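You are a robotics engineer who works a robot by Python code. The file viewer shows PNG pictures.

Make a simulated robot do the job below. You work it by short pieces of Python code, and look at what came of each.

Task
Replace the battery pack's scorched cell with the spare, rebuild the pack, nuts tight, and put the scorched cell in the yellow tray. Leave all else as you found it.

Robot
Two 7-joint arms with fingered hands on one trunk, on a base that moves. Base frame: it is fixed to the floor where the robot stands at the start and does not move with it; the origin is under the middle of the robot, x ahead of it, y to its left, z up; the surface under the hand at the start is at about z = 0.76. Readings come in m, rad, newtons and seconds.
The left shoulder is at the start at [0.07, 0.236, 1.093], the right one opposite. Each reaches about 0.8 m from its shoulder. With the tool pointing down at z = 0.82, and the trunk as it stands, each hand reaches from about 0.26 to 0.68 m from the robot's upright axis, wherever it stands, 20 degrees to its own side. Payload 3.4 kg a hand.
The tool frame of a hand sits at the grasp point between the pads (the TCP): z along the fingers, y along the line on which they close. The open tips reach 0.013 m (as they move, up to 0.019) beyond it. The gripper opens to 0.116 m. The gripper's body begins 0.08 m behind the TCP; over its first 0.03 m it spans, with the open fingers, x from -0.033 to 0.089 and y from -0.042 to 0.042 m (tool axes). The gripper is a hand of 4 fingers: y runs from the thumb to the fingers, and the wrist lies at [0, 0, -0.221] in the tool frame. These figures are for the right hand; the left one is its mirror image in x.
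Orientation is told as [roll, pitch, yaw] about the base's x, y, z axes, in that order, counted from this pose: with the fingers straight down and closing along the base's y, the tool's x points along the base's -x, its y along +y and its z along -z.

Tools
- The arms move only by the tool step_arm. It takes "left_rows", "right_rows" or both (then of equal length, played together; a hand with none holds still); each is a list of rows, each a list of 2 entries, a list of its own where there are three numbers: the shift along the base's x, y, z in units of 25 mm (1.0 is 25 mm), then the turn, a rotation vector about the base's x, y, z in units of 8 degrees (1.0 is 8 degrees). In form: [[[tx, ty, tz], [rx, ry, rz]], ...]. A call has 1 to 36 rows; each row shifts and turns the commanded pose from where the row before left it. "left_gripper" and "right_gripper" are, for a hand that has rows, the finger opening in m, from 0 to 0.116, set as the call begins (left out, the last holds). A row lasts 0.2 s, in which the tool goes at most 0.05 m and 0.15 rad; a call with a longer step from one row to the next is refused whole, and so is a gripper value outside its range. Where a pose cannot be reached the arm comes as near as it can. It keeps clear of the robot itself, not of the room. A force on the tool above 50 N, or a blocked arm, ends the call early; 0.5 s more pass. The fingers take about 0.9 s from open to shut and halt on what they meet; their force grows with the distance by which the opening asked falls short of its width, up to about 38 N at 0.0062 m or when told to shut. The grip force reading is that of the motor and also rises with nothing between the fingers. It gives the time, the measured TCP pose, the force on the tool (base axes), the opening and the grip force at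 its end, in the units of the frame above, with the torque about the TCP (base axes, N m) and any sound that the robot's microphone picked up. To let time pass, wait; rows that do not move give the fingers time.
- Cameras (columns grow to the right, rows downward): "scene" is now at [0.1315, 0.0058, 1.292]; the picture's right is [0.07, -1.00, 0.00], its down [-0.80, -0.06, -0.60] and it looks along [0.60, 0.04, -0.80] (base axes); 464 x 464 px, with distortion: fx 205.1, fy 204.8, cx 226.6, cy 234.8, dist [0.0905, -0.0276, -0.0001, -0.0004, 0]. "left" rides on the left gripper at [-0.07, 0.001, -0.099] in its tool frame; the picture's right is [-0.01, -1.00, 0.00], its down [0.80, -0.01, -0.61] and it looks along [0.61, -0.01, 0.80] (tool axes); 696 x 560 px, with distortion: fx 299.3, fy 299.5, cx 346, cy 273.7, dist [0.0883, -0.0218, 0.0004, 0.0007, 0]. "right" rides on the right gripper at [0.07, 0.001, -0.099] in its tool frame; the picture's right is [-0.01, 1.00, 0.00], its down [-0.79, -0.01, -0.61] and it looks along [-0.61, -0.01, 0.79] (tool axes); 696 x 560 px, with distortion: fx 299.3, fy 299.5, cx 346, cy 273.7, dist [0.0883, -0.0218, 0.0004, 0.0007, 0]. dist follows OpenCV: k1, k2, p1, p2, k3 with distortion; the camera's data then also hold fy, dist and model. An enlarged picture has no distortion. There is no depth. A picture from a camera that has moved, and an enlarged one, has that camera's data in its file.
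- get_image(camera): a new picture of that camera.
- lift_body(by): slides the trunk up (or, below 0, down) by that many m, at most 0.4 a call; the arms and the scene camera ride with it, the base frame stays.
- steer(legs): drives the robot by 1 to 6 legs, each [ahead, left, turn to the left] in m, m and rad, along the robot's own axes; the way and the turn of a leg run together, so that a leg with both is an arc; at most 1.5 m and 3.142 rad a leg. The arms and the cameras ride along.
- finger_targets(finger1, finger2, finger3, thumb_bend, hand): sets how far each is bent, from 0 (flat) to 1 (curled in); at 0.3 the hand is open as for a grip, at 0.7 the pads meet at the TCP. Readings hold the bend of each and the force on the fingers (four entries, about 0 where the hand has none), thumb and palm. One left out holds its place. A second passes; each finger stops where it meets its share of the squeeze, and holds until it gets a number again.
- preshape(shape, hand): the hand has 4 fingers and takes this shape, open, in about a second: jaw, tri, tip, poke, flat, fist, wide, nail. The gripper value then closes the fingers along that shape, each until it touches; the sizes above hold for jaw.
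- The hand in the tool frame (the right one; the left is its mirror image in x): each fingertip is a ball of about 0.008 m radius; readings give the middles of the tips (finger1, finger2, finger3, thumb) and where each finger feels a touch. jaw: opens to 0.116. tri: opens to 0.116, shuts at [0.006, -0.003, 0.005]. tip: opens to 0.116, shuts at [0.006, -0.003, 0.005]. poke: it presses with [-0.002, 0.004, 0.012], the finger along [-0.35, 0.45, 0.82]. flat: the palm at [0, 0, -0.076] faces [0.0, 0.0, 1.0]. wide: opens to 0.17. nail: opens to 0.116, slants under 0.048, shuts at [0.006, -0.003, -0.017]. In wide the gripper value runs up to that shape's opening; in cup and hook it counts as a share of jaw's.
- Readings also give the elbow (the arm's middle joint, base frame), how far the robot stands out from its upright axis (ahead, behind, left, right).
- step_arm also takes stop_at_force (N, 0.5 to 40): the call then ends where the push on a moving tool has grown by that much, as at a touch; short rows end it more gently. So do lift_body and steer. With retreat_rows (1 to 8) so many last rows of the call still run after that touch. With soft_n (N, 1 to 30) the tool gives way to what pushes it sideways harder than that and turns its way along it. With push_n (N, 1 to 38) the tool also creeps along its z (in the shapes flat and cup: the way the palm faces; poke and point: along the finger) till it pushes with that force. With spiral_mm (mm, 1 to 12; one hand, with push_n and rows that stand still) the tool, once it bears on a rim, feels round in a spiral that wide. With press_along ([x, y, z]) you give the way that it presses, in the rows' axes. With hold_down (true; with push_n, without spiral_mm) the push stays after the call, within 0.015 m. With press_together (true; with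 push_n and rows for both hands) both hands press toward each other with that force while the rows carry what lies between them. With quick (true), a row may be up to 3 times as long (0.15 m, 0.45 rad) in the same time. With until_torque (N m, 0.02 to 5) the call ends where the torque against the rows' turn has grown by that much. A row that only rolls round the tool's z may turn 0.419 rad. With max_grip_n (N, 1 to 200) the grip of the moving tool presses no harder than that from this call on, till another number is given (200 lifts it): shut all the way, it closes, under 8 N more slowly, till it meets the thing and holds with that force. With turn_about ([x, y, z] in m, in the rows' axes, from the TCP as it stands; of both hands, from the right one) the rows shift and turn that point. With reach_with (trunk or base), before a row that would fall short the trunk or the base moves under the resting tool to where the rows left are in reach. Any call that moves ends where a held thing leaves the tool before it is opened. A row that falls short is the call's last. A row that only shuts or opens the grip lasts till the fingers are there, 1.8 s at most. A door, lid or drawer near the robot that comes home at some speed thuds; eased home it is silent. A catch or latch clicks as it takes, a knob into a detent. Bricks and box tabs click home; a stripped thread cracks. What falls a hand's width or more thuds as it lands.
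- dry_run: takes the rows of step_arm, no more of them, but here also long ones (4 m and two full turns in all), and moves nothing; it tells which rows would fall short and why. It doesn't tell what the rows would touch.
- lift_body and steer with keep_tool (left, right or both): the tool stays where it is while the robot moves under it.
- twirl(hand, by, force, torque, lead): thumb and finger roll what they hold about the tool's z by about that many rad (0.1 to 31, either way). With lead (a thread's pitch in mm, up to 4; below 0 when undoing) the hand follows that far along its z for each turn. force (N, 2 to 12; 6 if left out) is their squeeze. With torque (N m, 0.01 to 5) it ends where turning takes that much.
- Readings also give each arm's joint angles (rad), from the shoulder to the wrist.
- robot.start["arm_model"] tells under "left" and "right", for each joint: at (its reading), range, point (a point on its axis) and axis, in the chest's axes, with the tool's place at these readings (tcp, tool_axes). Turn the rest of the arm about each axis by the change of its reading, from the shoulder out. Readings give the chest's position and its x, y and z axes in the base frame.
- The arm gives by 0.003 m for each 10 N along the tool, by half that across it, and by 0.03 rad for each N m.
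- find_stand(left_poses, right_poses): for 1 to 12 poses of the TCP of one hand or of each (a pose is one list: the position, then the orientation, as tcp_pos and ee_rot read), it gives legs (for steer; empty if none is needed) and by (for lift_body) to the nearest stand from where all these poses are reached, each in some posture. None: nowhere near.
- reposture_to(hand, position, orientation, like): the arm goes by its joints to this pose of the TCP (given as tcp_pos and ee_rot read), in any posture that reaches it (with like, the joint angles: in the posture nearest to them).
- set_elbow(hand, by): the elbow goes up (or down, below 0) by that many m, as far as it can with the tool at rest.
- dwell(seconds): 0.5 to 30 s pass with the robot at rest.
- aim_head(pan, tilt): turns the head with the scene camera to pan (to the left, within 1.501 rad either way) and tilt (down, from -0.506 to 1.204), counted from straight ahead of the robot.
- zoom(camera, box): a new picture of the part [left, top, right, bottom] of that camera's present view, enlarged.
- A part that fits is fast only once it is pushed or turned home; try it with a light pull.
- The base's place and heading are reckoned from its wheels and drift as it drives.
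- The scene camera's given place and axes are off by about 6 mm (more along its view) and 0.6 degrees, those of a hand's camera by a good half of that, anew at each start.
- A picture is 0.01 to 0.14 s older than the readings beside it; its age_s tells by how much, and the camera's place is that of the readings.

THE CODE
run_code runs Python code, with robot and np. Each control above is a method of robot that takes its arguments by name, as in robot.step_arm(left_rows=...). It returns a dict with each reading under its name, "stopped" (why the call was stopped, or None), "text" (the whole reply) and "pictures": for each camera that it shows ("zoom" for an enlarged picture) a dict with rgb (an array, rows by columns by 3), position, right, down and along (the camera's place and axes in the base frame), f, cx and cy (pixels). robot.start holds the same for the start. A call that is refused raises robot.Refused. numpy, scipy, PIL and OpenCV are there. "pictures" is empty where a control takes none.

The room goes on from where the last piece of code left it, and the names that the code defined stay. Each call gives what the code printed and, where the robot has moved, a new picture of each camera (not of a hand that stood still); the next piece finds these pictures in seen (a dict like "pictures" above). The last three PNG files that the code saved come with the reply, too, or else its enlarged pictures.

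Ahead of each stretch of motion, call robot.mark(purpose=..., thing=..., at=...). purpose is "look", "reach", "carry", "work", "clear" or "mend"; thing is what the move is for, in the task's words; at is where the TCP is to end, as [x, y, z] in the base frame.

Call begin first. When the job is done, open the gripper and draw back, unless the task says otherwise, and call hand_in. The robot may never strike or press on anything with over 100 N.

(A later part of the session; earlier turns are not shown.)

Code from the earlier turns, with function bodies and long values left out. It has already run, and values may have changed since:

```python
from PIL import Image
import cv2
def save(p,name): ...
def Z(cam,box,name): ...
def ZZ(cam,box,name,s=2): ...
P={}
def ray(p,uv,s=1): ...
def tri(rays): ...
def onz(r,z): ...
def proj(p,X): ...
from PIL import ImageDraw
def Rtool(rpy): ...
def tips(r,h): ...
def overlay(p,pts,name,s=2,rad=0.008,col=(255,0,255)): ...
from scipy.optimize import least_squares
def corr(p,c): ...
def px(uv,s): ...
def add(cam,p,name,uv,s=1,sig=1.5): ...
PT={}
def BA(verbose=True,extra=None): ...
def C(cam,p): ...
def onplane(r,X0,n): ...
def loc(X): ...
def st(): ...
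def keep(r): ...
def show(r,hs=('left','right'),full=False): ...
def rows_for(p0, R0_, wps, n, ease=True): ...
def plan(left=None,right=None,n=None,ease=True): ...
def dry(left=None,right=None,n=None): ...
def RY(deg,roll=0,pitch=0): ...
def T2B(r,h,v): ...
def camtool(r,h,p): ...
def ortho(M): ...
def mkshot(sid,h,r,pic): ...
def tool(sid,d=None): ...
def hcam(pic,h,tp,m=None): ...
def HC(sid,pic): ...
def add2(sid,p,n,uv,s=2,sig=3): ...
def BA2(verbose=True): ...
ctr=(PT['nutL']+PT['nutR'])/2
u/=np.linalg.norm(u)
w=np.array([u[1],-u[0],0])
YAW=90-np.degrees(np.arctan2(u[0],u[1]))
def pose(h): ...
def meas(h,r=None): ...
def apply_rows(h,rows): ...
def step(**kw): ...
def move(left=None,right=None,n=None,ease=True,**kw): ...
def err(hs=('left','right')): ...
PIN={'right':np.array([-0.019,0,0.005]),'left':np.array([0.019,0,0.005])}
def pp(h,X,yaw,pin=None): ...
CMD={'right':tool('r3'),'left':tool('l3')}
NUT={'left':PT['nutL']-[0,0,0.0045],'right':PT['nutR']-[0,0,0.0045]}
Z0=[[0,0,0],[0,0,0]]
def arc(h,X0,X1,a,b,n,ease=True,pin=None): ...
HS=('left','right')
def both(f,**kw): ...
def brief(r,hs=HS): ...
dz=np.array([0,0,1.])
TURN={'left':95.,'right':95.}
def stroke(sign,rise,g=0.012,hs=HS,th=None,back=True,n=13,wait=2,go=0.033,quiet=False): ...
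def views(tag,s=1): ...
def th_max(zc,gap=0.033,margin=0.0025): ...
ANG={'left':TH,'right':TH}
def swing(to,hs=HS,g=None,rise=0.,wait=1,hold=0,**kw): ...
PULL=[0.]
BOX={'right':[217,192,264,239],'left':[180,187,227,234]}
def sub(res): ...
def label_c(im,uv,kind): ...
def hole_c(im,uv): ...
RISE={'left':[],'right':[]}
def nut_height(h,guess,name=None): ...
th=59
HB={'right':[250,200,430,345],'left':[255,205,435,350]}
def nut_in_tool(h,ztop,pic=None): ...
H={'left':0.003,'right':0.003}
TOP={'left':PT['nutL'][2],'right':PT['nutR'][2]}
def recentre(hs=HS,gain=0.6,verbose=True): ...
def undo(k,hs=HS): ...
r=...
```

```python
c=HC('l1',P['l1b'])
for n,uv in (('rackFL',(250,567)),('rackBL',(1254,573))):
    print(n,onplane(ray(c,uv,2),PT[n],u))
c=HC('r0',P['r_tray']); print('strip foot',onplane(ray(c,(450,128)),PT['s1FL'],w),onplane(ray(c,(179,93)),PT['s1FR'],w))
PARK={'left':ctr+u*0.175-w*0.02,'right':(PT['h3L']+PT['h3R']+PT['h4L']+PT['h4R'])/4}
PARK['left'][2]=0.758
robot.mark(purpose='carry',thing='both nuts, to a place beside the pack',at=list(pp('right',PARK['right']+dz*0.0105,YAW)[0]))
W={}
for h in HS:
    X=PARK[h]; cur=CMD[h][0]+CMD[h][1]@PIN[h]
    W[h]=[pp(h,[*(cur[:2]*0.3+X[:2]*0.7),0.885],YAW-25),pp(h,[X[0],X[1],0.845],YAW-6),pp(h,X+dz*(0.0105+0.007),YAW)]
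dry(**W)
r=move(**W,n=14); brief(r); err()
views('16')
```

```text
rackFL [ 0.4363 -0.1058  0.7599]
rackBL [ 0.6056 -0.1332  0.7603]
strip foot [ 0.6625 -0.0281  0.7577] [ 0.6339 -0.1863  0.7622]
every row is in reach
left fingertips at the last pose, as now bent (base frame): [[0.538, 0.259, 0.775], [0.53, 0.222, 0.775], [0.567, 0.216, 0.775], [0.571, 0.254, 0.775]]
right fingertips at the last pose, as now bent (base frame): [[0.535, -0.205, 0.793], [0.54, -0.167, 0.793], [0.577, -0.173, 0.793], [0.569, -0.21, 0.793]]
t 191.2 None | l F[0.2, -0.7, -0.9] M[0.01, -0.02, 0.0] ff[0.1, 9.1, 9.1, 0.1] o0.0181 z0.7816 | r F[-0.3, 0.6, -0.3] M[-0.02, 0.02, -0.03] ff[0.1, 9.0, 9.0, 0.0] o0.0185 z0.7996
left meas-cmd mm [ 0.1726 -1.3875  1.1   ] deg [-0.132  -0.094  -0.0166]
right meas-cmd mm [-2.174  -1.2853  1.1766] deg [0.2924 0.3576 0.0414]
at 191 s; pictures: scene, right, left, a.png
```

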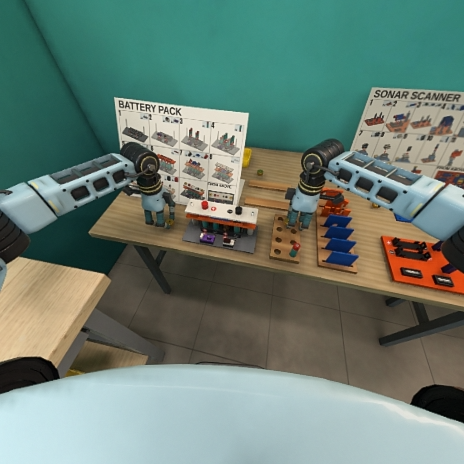

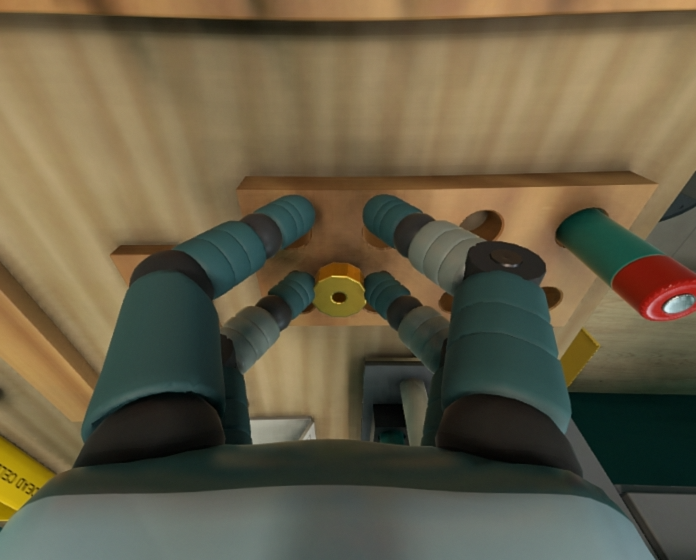

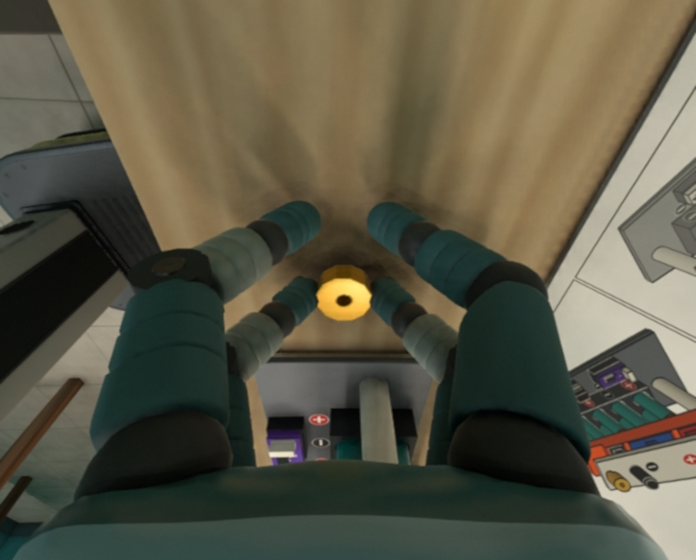

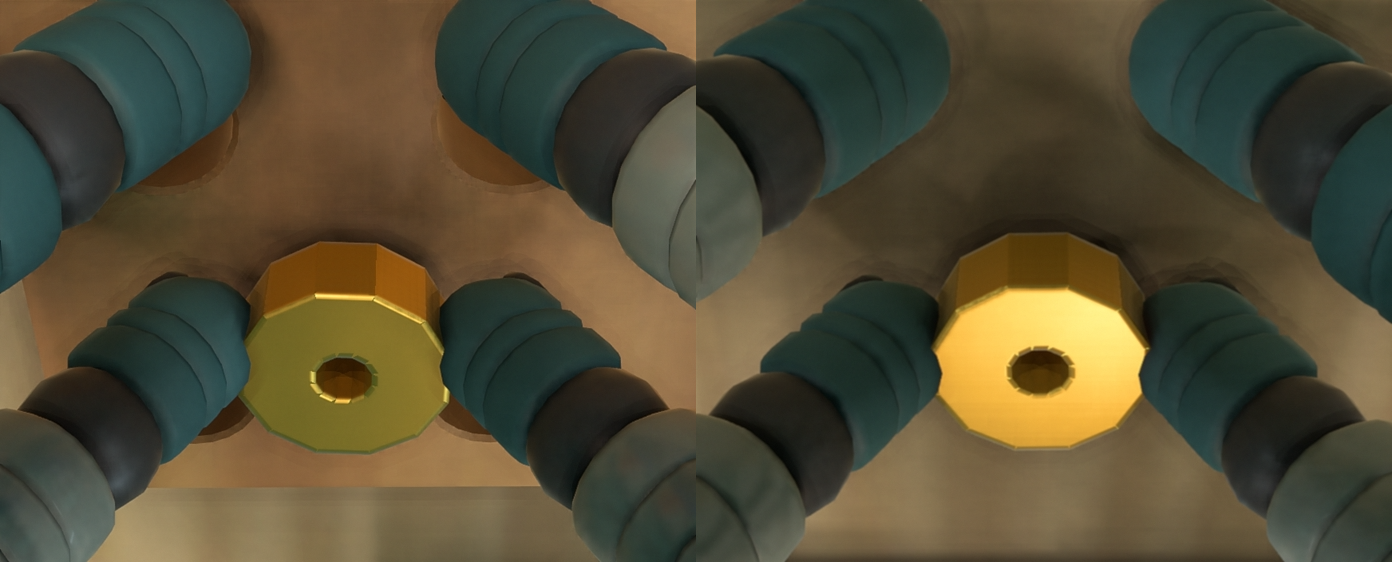

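```python
r=step(left_rows=[[[0,0,-0.0064/4/0.025],[0,0,0]]]*4+[Z0]*2,right_rows=[[[0,0,-0.0082/4/0.025],[0,0,0]]]*4+[Z0]*2,stop_at_force=3)
brief(r); print(r.get('left_mean force'),r.get('right_mean force')); err()
views('17')
```

```text
t 193.0 stopped in row 6 (right hand): the force on the tool changed by as much as was asked; the commanded pose now lies on the row's line, as far along as the tool got | l F[0.7, -0.5, 1.4] M[-0.03, 0.02, -0.01] ff[0.0, 10.8, 11.1, 0.0] o0.0179 z0.7756 | r F[-0.5, -0.2, 2.9] M[0.05, -0.02, 0.01] ff[0.0, 11.7, 11.6, 0.1] o0.0185 z0.792
[-0.47, 0.05, 0.4] [-0.7, 0.07, 2.21]
left meas-cmd mm [0. 0. 0.] deg [0. 0. 0.]
right meas-cmd mm [0. 0. 0.] deg [0. 0. 0.]
at 193 s; pictures: scene, right, left, a.png
```

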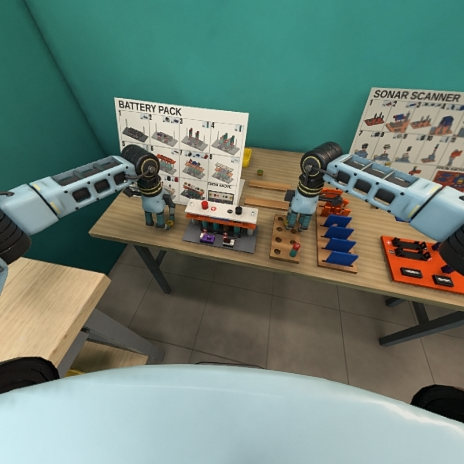

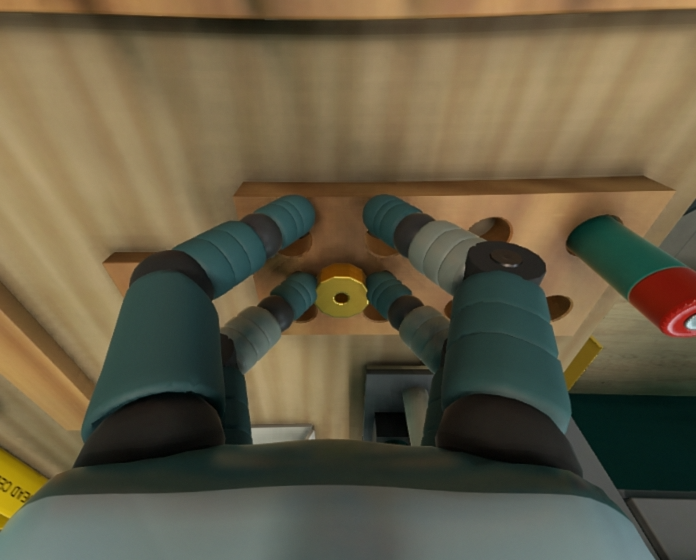

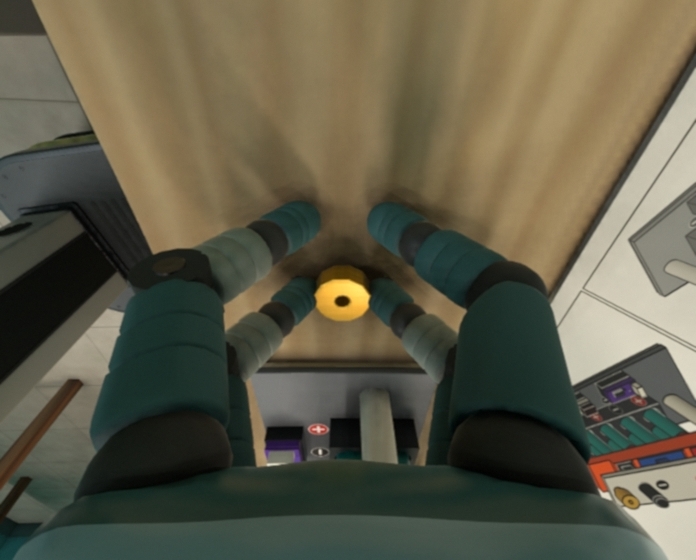

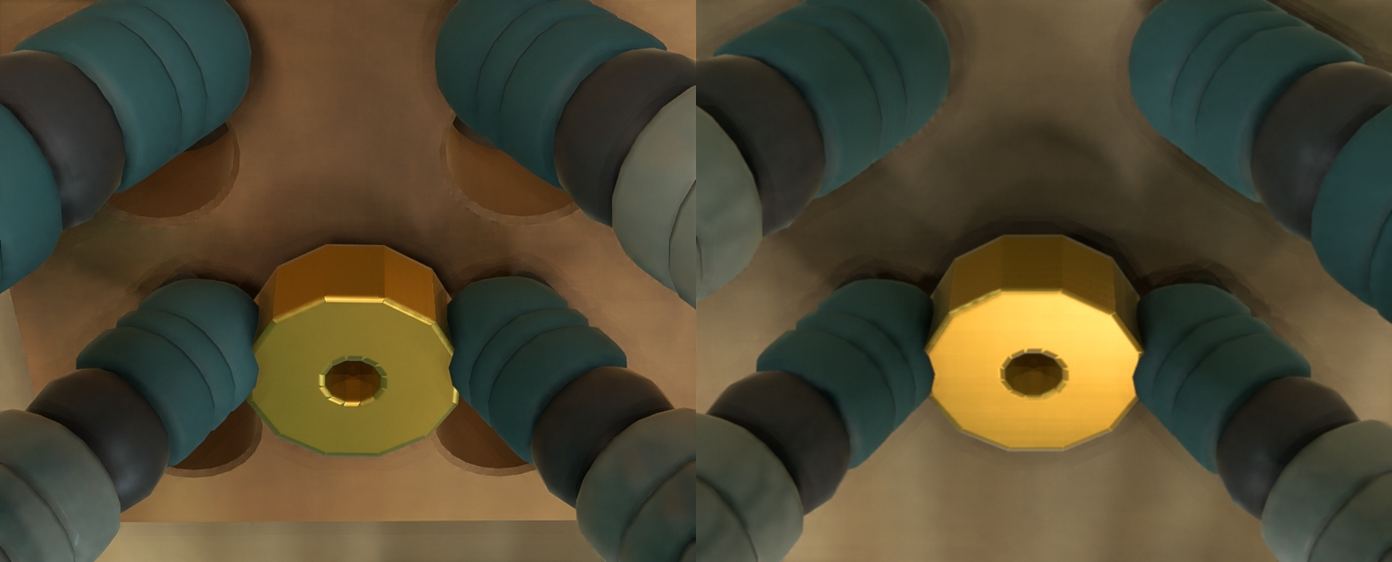

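```python
NPOSE={h:(CMD[h][0].copy(),CMD[h][1].copy()) for h in HS}
robot.mark(purpose='clear',thing='both nuts',at=list(CMD['right'][0]+dz*0.03))
up=[Z0,Z0,[[0,0,0.3],[0,0,0]],[[0,0,0.6],[0,0,0]]]
r=step(left_rows=up,right_rows=up,left_gripper=0.036,right_gripper=0.036); brief(r)
views('18'); Image.open('a.png').save('b.png')
G=np.array([ctr[0],ctr[1],0.837])
robot.mark(purpose='reach',thing='orange holder of the battery pack',at=list(G))
l0=CMD['left'][0]; r0_=CMD['right'][0]
Wl=[(np.array([l0[0],l0[1]-0.012,0.865]),RY(YAW)),(G+u*0.10+dz*0.066,RY(YAW)),(G+u*0.02+dz*0.05,RY(YAW)),(G+dz*0.015,RY(YAW)),(G,RY(YAW))]
Wr=[(np.array([r0_[0]-0.02,r0_[1],0.885]),RY(YAW))]
dry(left=Wl,right=Wr)
r=move(left=Wl,right=Wr,n=14,left_gripper=0.076); show(r,full=True); err(); A3=r
P['l19']=ZZ('left',[200,130,490,363],'a.png',2); P['s19']=ZZ('scene',[170,167,272,269],'c.png',2)
```

```text
t 194.8 None | l F[-0.7, -0.2, 0.1] M[-0.03, -0.01, -0.03] ff[0.0, 0.0, 0.0, 0.0] o0.0351 z0.7977 | r F[-0.4, 0.6, -0.8] M[0.02, -0.01, 0.01] ff[0.0, 0.0, 0.0, 0.1] o0.0354 z0.8135
every row is in reach
left fingertips at the last pose, as now bent (base frame): [[0.516, 0.066, 0.831], [0.511, 0.028, 0.831], [0.56, 0.02, 0.832], [0.568, 0.057, 0.831]]
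right fingertips at the last pose, as now bent (base frame): [[0.506, -0.203, 0.88], [0.513, -0.165, 0.881], [0.562, -0.174, 0.88], [0.557, -0.211, 0.88]]
t 198.9 stopped None
left pos [0.5392, 0.0443, 0.8373] rot [0.003, -0.002, 1.405] F [0.3, -0.1, 0.6] M [-0.01, 0.02, 0.01] open 0.0751 grip 0.1 ff [0.0, 0.0, 0.0, 0.2, 0.1, 0.0]
   tips [[-0.0187, 0.045, 0.0057], [0.0189, 0.0464, 0.0044], [0.019, -0.045, 0.0044], [-0.0184, -0.0457, 0.0049]] q [1.395, 0.25, -1.424, 1.229, -1.77, 1.611, 0.798] elbow [0.3395, 0.2747, 1.0543] bend [0.44, 0.44, 0.44, 0.44]
right pos [0.5349, -0.1887, 0.885] rot [0.005, -0.004, 1.405] F [-0.4, 0.0, 0.2] M [0.03, -0.01, -0.01] open 0.036 grip 0.0 ff [0.0, 0.0, 0.0, 0.0, 0.1, 0.0]
   tips [[0.0191, 0.026, 0.0045], [-0.0187, 0.0263, 0.0039], [-0.0189, -0.0262, 0.0048], [0.0185, -0.0267, 0.0047]] q [1.47, 0.674, -1.395, 1.484, -1.656, 1.674, 0.963] elbow [0.302, -0.3845, 1.0799] bend [0.58, 0.58, 0.58, 0.57]
  * left joints allow a turn about the tool's z of [3.665, -2.269]
  * right joints allow a turn about the tool's z of [2.094, -3.84]
left meas-cmd mm [1.3021 1.5442 0.3   ] deg [0.1414 0.1506 0.0408]
right meas-cmd mm [ 0.  -0.9 -0.5] deg [0.2734 0.2446 0.0412]
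at 199 s; pictures: scene, right, left, b.png, a.png, c.png
```

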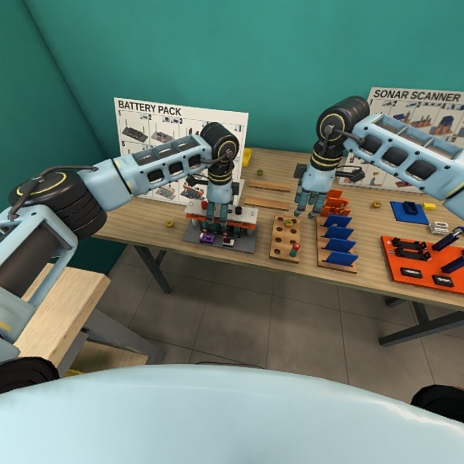

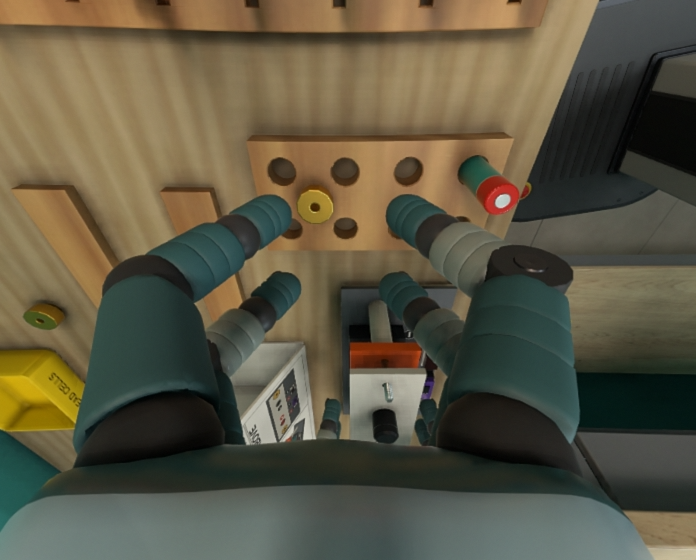

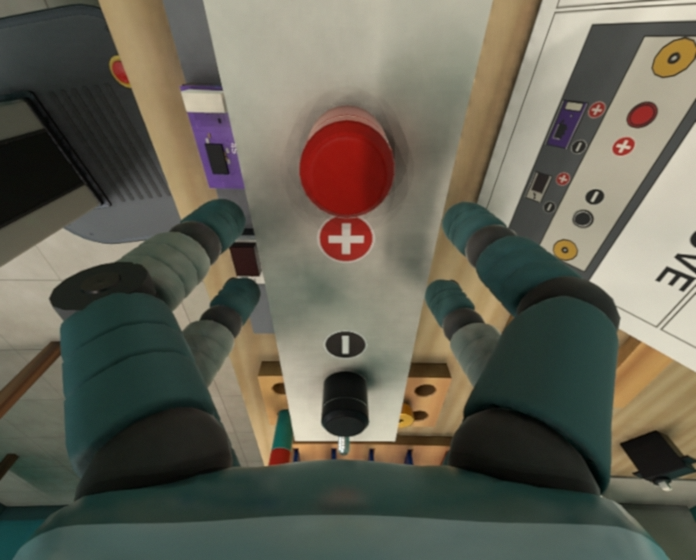

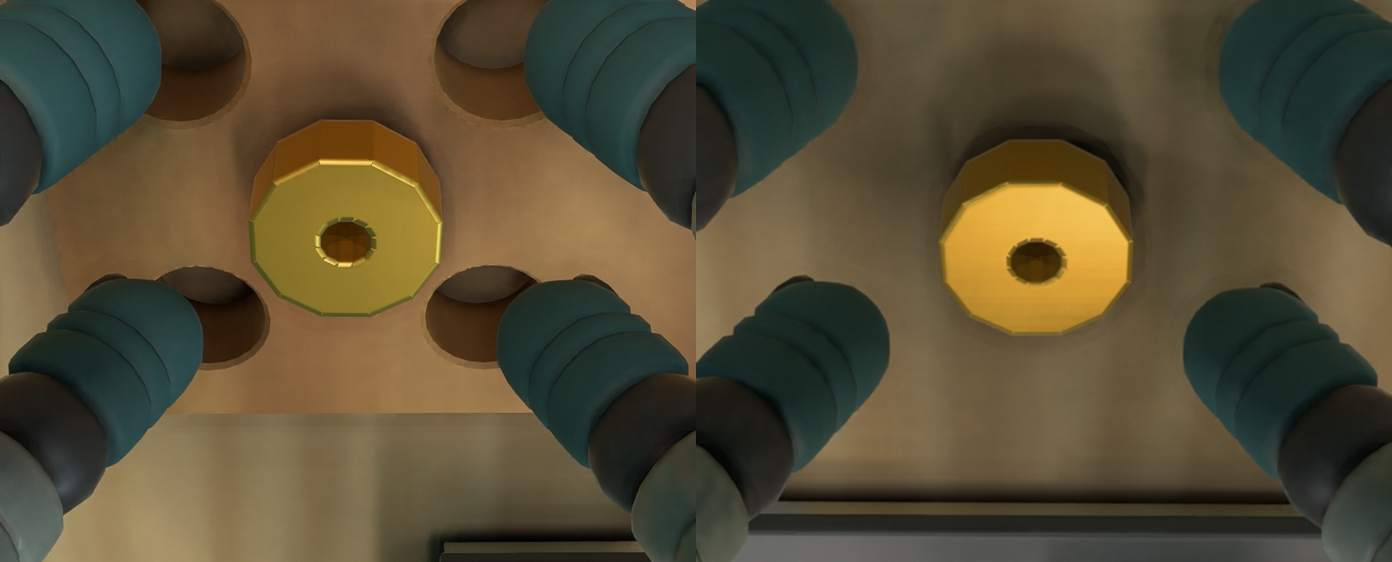

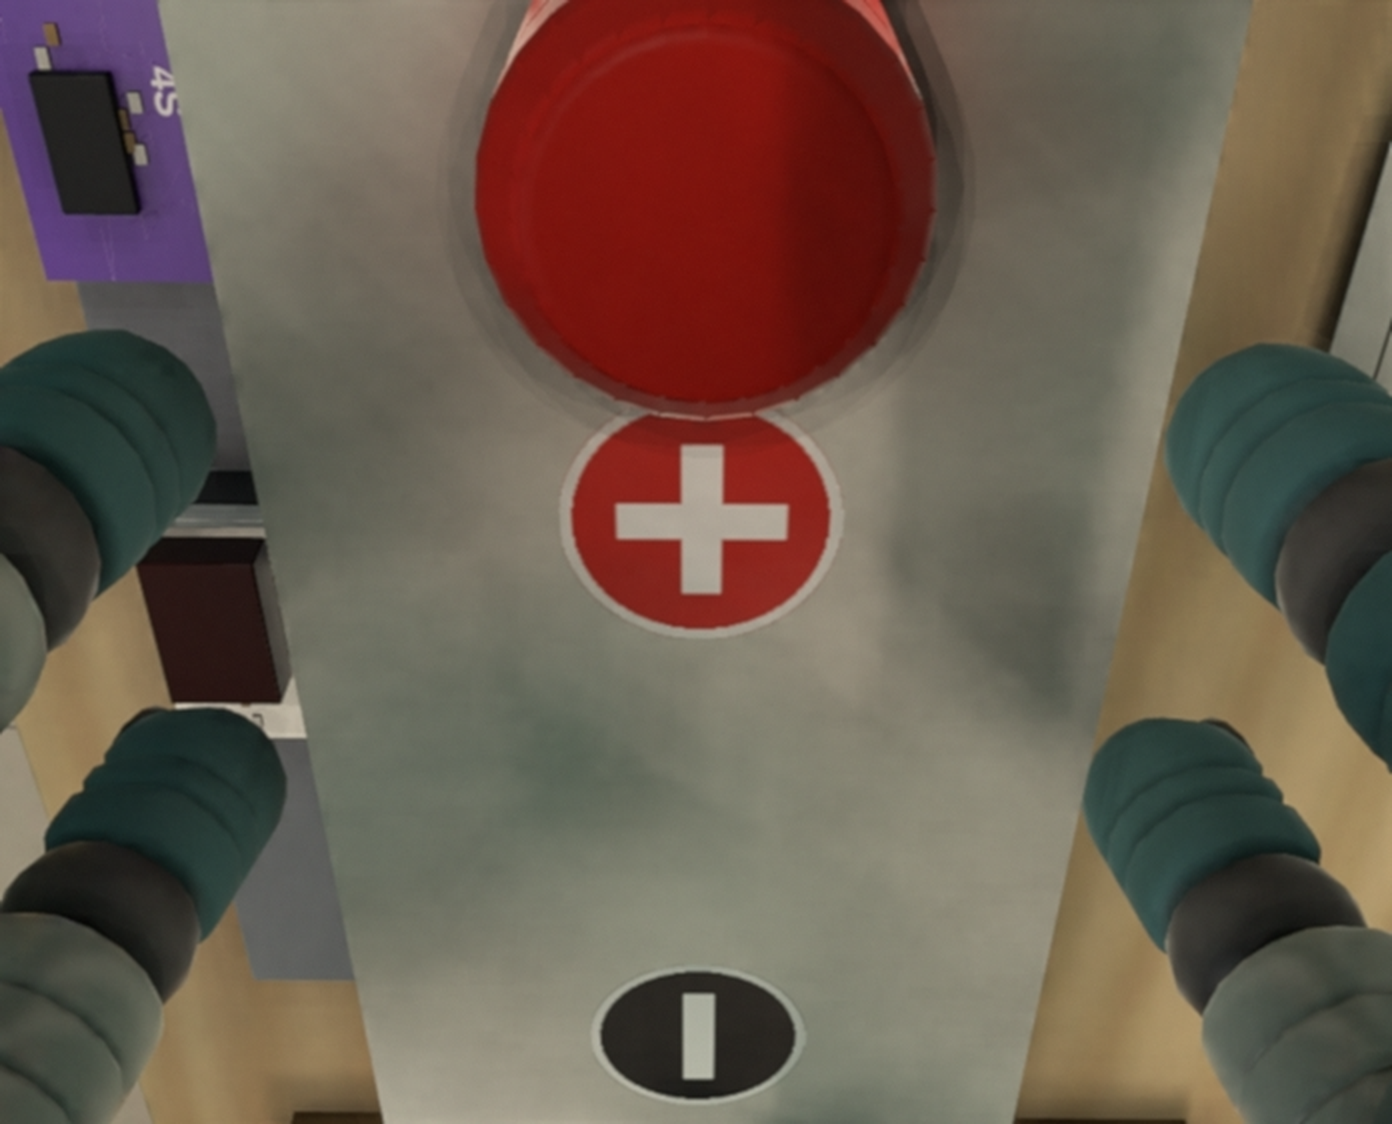

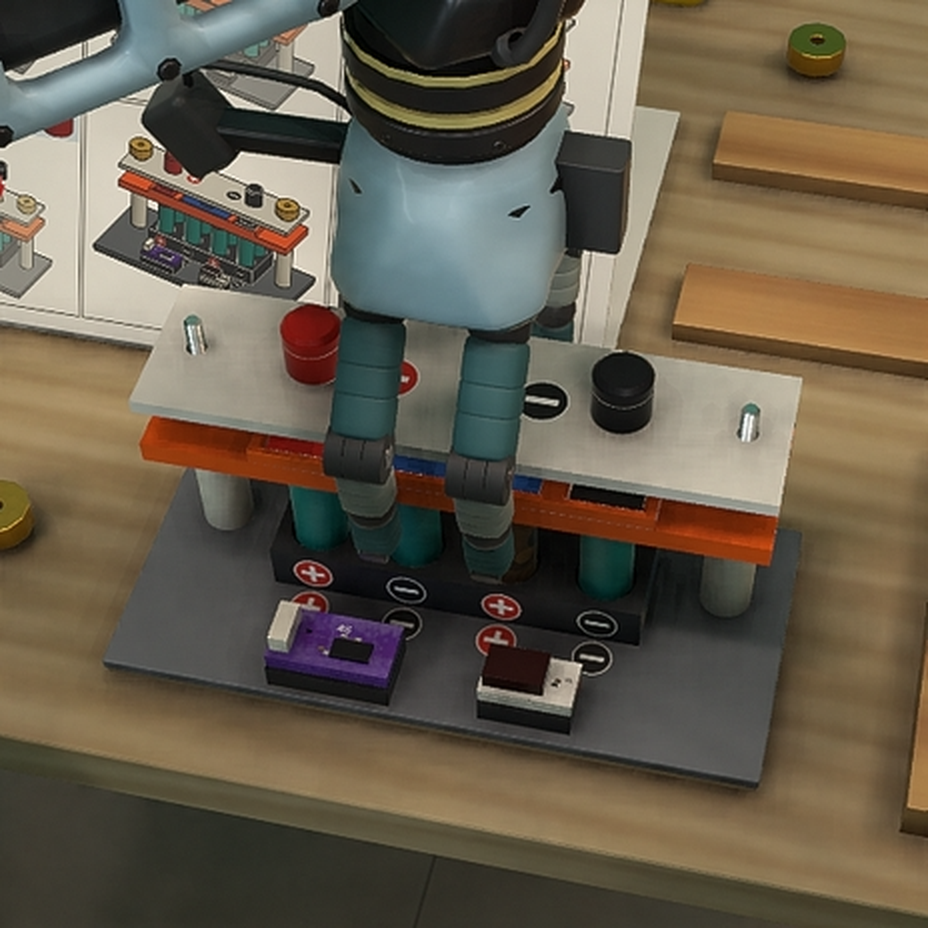

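```python
robot.mark(purpose='reach',thing='orange holder of the battery pack',at=list(CMD['left'][0]+w*0.0008))
r=step(left_rows=[[list(w*0.0008/0.025),[0,0,0]]]+[Z0]*6,left_gripper=0.048); show(r,['left'],True)
GRIP0=r; P['l20']=ZZ('left',[200,200,490,470],'a.png',1); P['r20']=ZZ('right',[320,280,460,445],'b.png',1); P['s20']=ZZ('scene',[170,167,272,269],'c.png',2)
P['l20f']=robot.get_image(camera='left')['pictures']['left']
```

```text
t 200.8 stopped None
left pos [0.5398, 0.043, 0.8358] rot [0.003, -0.002, 1.405] F [-0.6, -0.4, 0.2] M [0.02, 0.0, -0.01] open 0.0505 grip 15.9 ff [13.7, 13.7, 14.3, 0.0, 13.3, 0.1]
   tips [[-0.0194, 0.0352, 0.005], [0.0191, 0.0334, 0.0037], [0.0193, -0.0328, 0.0036], [-0.0188, -0.033, 0.0035]] q [1.395, 0.248, -1.424, 1.223, -1.77, 1.609, 0.792] elbow [0.3395, 0.2747, 1.0543] bend [0.52, 0.53, 0.53, 0.52]
  * left_mean force [0.64, -0.38, 0.15]
  * left_touch [[-0.0192, 0.0279, 0.0056], [0.019, 0.0285, 0.0032], [0.0192, -0.0278, 0.0036], [-0.0186, -0.0285, 0.0038]]
  * right_mean force [0.1, -0.16, 0.25]
  * left joints allow a turn about the tool's z of [3.665, -2.269]
at 201 s; pictures: scene, left, a.png, b.png, c.png
```

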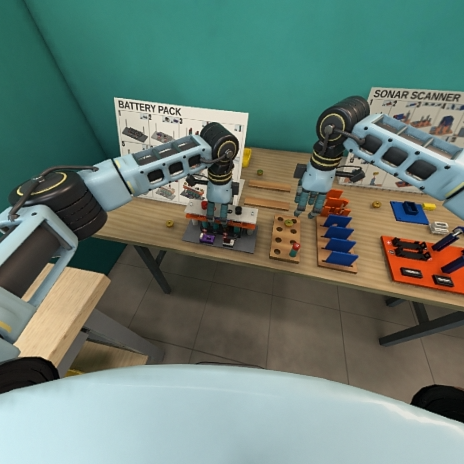

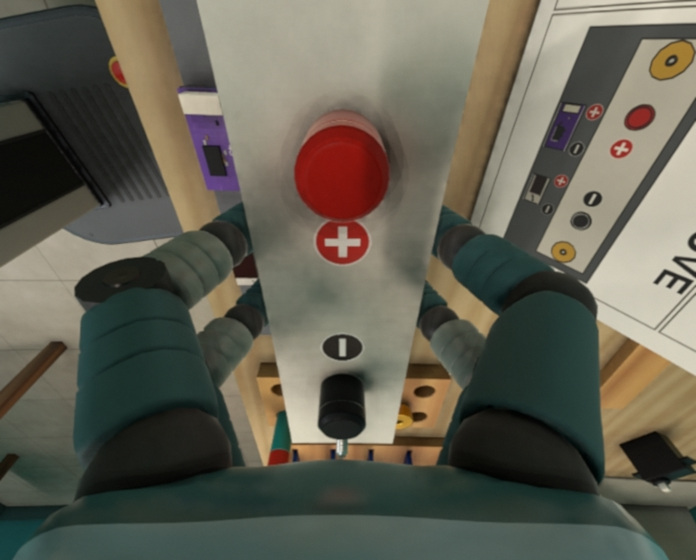

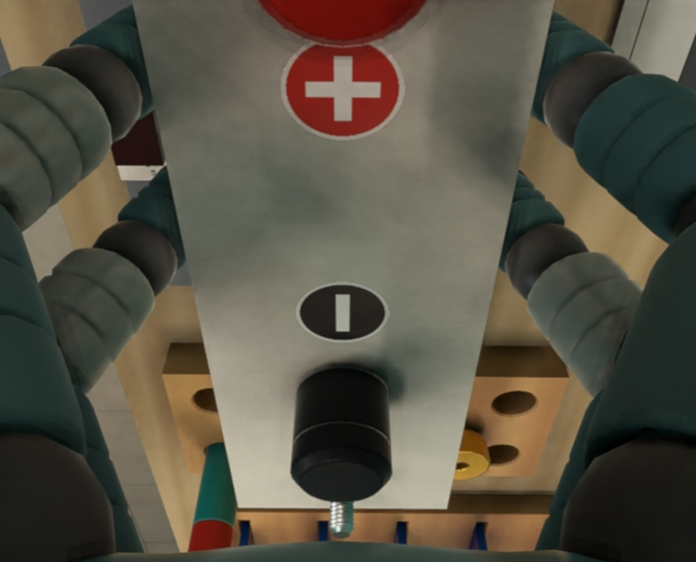

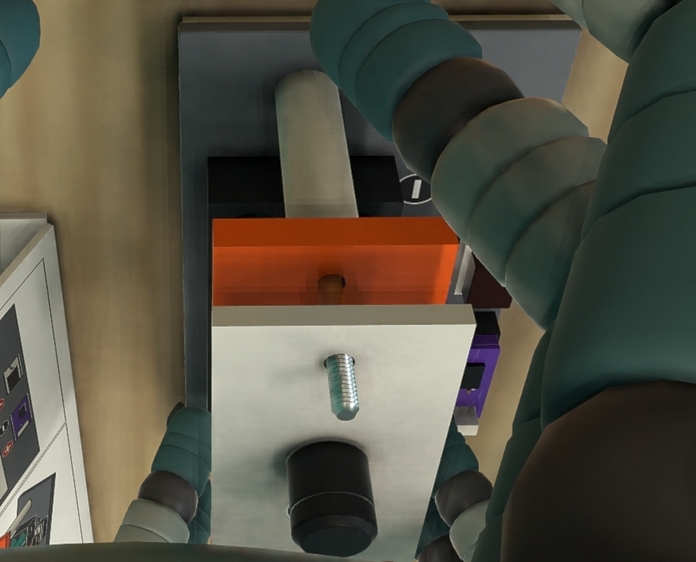

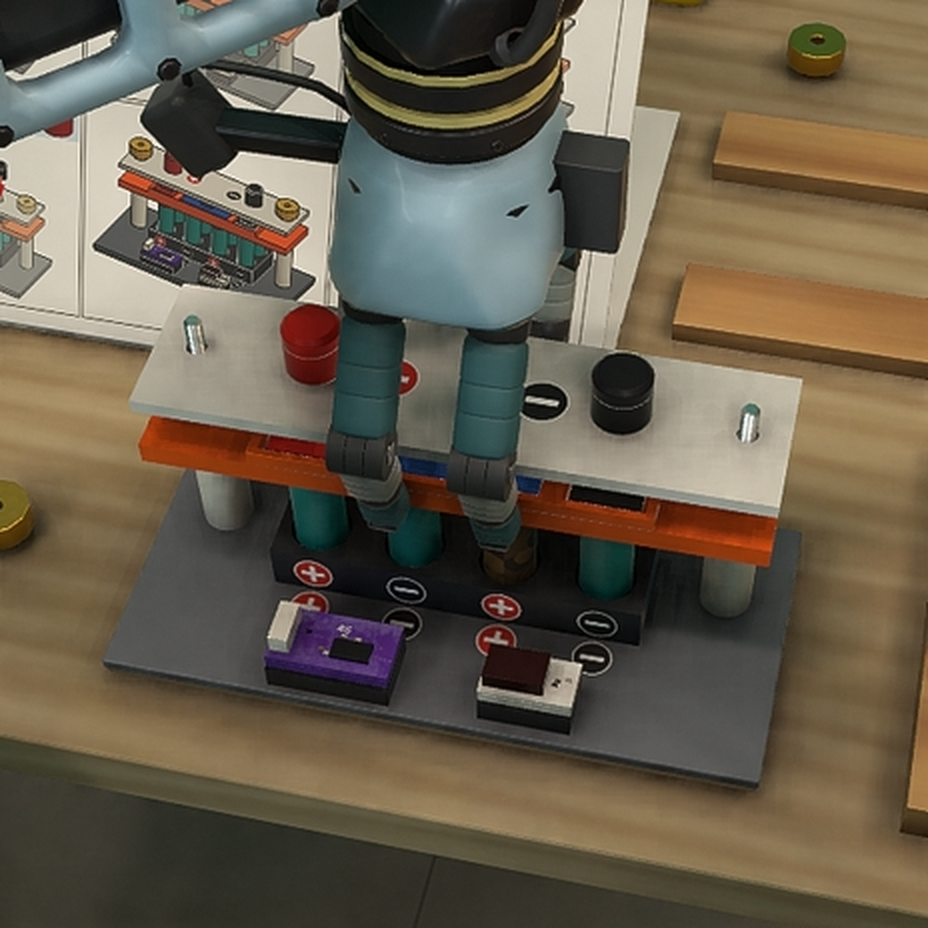

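```python
GPOSE=(CMD['left'][0].copy(),CMD['left'][1].copy())
robot.mark(purpose='carry',thing='orange holder with its plates and cover, off the rods',at=list(GPOSE[0]+dz*0.056))
r=step(left_rows=[[[0,0,0.05],[0,0,0]]]*4+[Z0]*3); show(r,['left'],True); err(['left'])
P['r21']=ZZ('right',[320,280,460,445],'b.png',1); P['s21']=ZZ('scene',[170,167,272,269],'c.png',2)
```

```text
t 202.3 stopped None
left pos [0.5407, 0.0433, 0.8396] rot [0.003, -0.002, 1.405] F [-0.4, 0.3, -1.7] M [-0.01, 0.02, 0.01] open 0.0505 grip 15.6 ff [13.7, 13.6, 14.0, 0.0, 13.5, 0.0]
   tips [[-0.0194, 0.0352, 0.005], [0.0191, 0.0334, 0.0037], [0.0193, -0.0328, 0.0036], [-0.0188, -0.033, 0.0035]] q [1.401, 0.25, -1.421, 1.227, -1.766, 1.616, 0.794] elbow [0.3386, 0.2773, 1.0573] bend [0.52, 0.53, 0.53, 0.52]
  * left_mean force [0.09, -0.16, -2.5]
  * left_touch [[-0.0193, 0.0273, 0.0053], [0.0191, 0.0277, 0.0042], [0.0197, -0.0276, 0.0046], [-0.0186, -0.0278, 0.0042]]
  * right_mean force [-0.23, 0.24, -0.19]
  * left joints allow a turn about the tool's z of [3.665, -2.269]
left meas-cmd mm [ 2.0132  0.6768 -2.4   ] deg [0.1414 0.1506 0.0408]
at 202 s; pictures: scene, left, b.png, c.png
```

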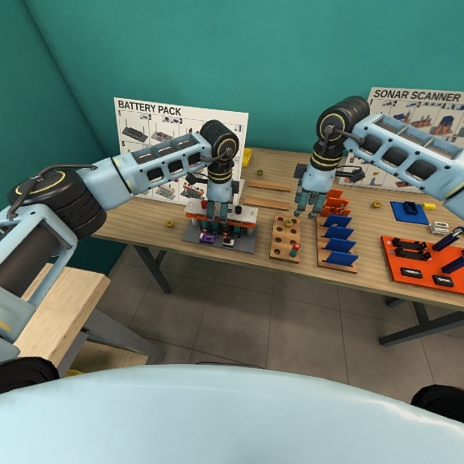

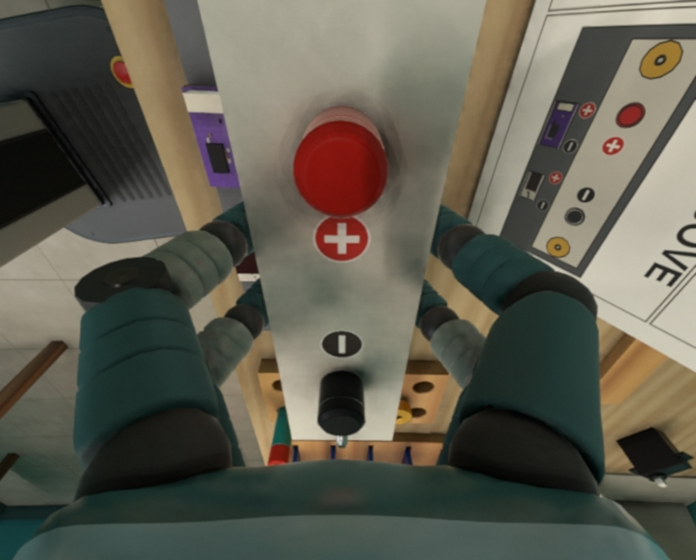

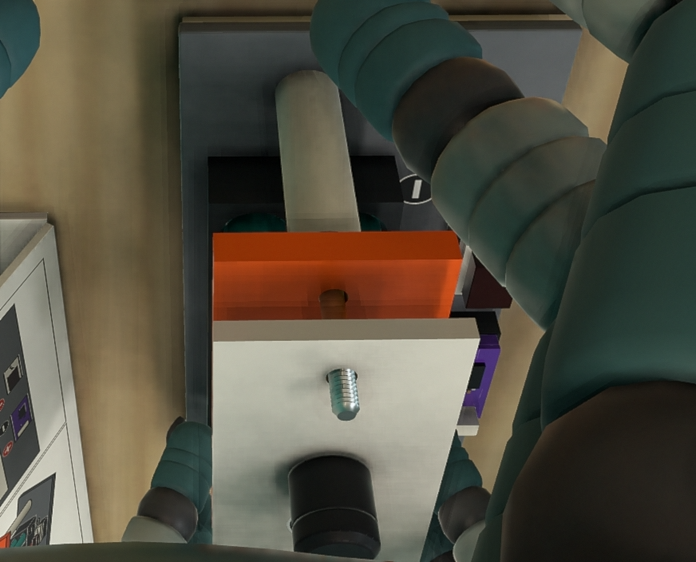

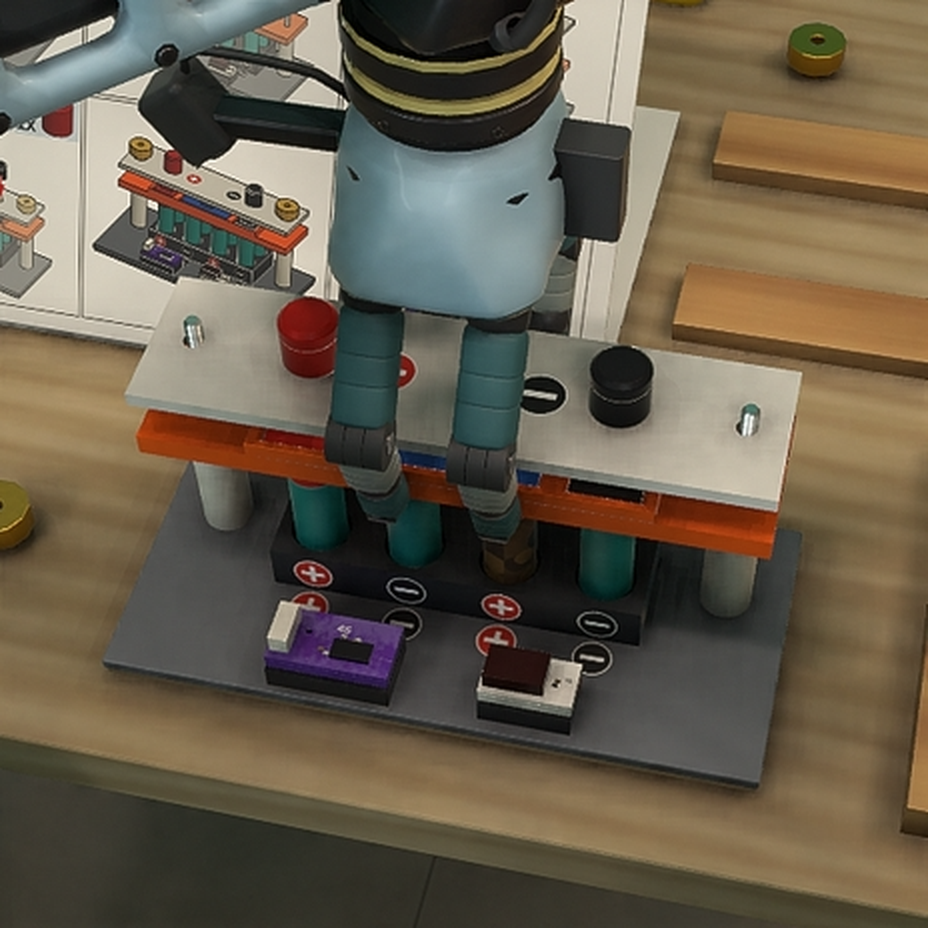

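```python
r=step(left_rows=[[[0,0,0.155],[0,0,0]]]*8+[Z0]*2,stop_at_force=4); show(r,['left'],True); err(['left'])
REF=dict(r=r,cmd=(CMD['left'][0].copy(),CMD['left'][1].copy()))
P['r22']=ZZ('right',[320,280,460,445],'b.png',1); P['s22']=ZZ('scene',[170,167,272,269],'c.png',2); P['l22']=robot.get_image(camera='left')['pictures']['left']
```

```text
t 204.5 stopped None
left pos [0.5414, 0.0432, 0.8716] rot [0.003, -0.002, 1.405] F [-0.4, 0.4, -2.0] M [0.01, -0.03, -0.01] open 0.0505 grip 15.2 ff [13.7, 13.8, 13.9, 0.1, 13.3, 0.0]
   tips [[-0.0194, 0.0352, 0.005], [0.0191, 0.0334, 0.0037], [0.0193, -0.0328, 0.0036], [-0.0188, -0.033, 0.0035]] q [1.45, 0.246, -1.393, 1.229, -1.735, 1.67, 0.798] elbow [0.3402, 0.2746, 1.07] bend [0.52, 0.53, 0.53, 0.52]
  * left_mean force [-0.33, 0.08, -2.36]
  * left_touch [[-0.0192, 0.0285, 0.0051], [0.0192, 0.028, 0.0028], [0.0186, -0.0281, 0.0044], [-0.0187, -0.0282, 0.0046]]
  * right_mean force [-0.11, -0.22, -0.32]
  * left joints allow a turn about the tool's z of [3.665, -2.269]
left meas-cmd mm [ 2.7132  0.5768 -1.4   ] deg [0.1414 0.1506 0.0408]
at 205 s; pictures: scene, left, b.png, c.png
```

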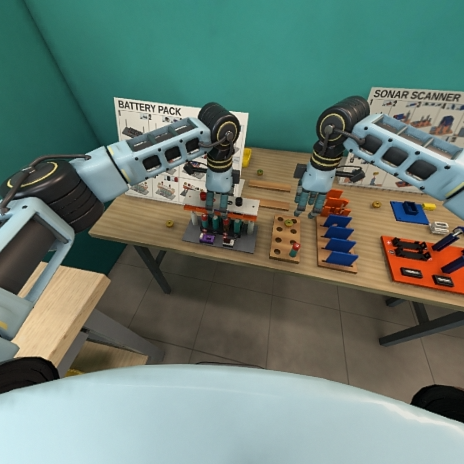

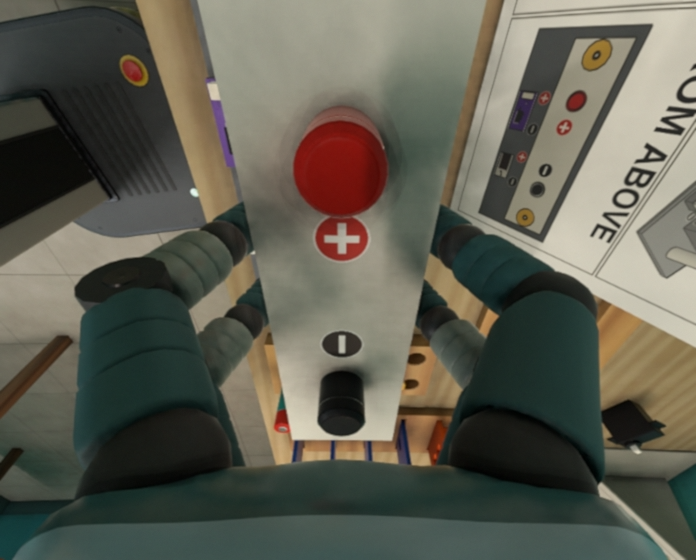

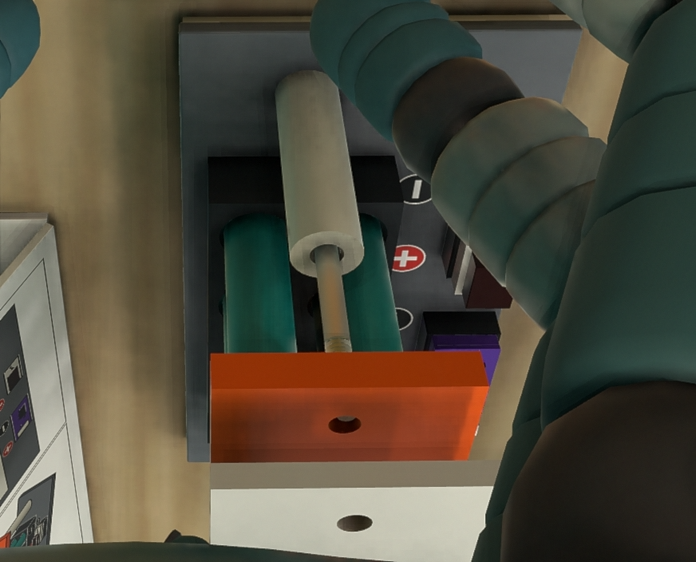

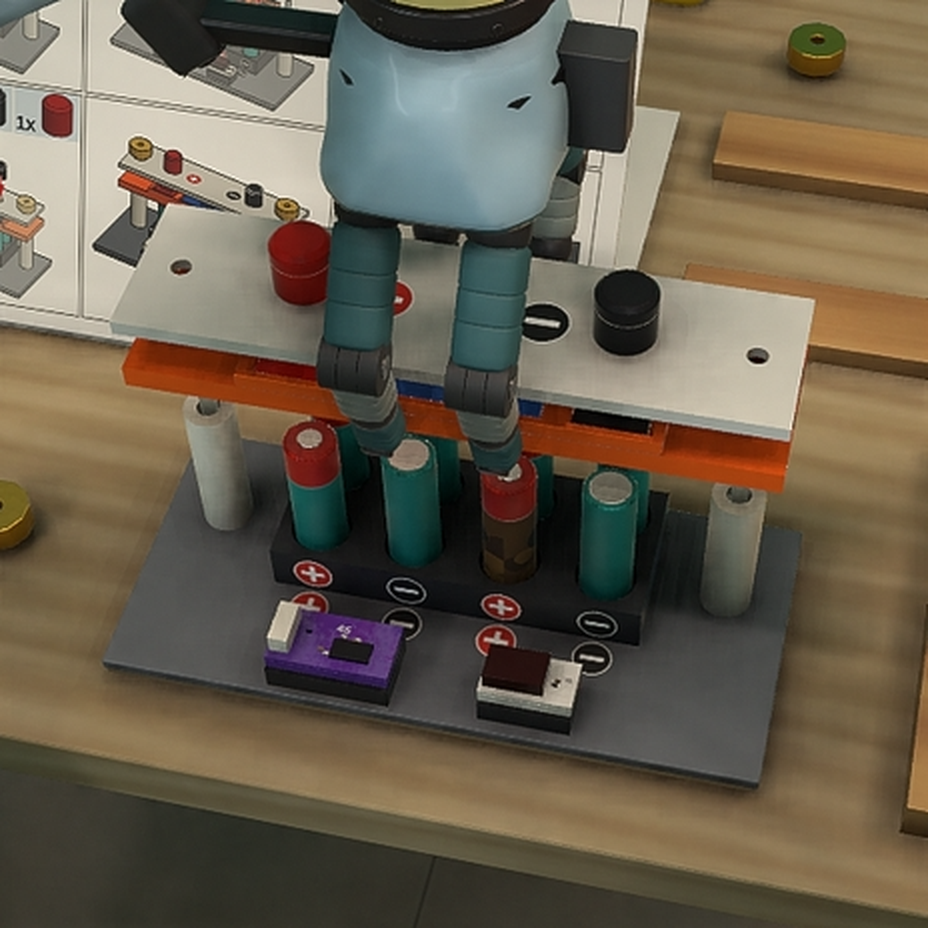

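```python
p,R=CMD['left']
HOLD=p+u*0.215-w*0.02+dz*0.012
robot.mark(purpose='carry',thing='orange holder with its plates and cover, held aside',at=list(HOLD))
r=step(left_rows=[[[0,0,0.2],[0,0,0]]]*2+[[[0,0,0.24],[0,0,0]]]+rows_for(p+dz*0.016,R,[(p+dz*0.022+u*0.015,R),(HOLD+dz*0.008-u*0.05,R),(HOLD,R)],13)[0]); show(r,['left'],True); err(['left'])
P['s23']=ZZ('scene',[185,190,257,262],'a.png',2); P['r23']=ZZ('right',[320,280,460,445],'b.png',2); ZZ('scene',[105,150,215,260],'c.png',2)
```

```text
t 209.0 stopped None
left pos [0.5551, 0.2558, 0.8839] rot [0.003, -0.001, 1.405] F [0.7, 0.0, -2.5] M [-0.01, -0.01, 0.01] open 0.0505 grip 15.3 ff [13.4, 13.5, 13.7, 0.0, 13.4, 0.0]
   tips [[-0.0194, 0.0352, 0.005], [0.0191, 0.0334, 0.0037], [0.0193, -0.0328, 0.0036], [-0.0188, -0.033, 0.0035]] q [1.438, 0.756, -1.337, 1.379, -1.698, 1.691, 0.436] elbow [0.2861, 0.4008, 1.0752] bend [0.52, 0.53, 0.53, 0.52]
  * left_touch [[-0.0189, 0.0283, 0.0051], [0.0195, 0.0276, 0.0036], [0.0189, -0.0281, 0.0034], [-0.0182, -0.0275, 0.0039]]
  * left joints allow a turn about the tool's z of [3.316, -2.618]
left meas-cmd mm [ 0.5032 -2.1645 -1.1   ] deg [0.0849 0.16   0.0407]
at 209 s; pictures: scene, left, a.png, b.png, c.png
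```

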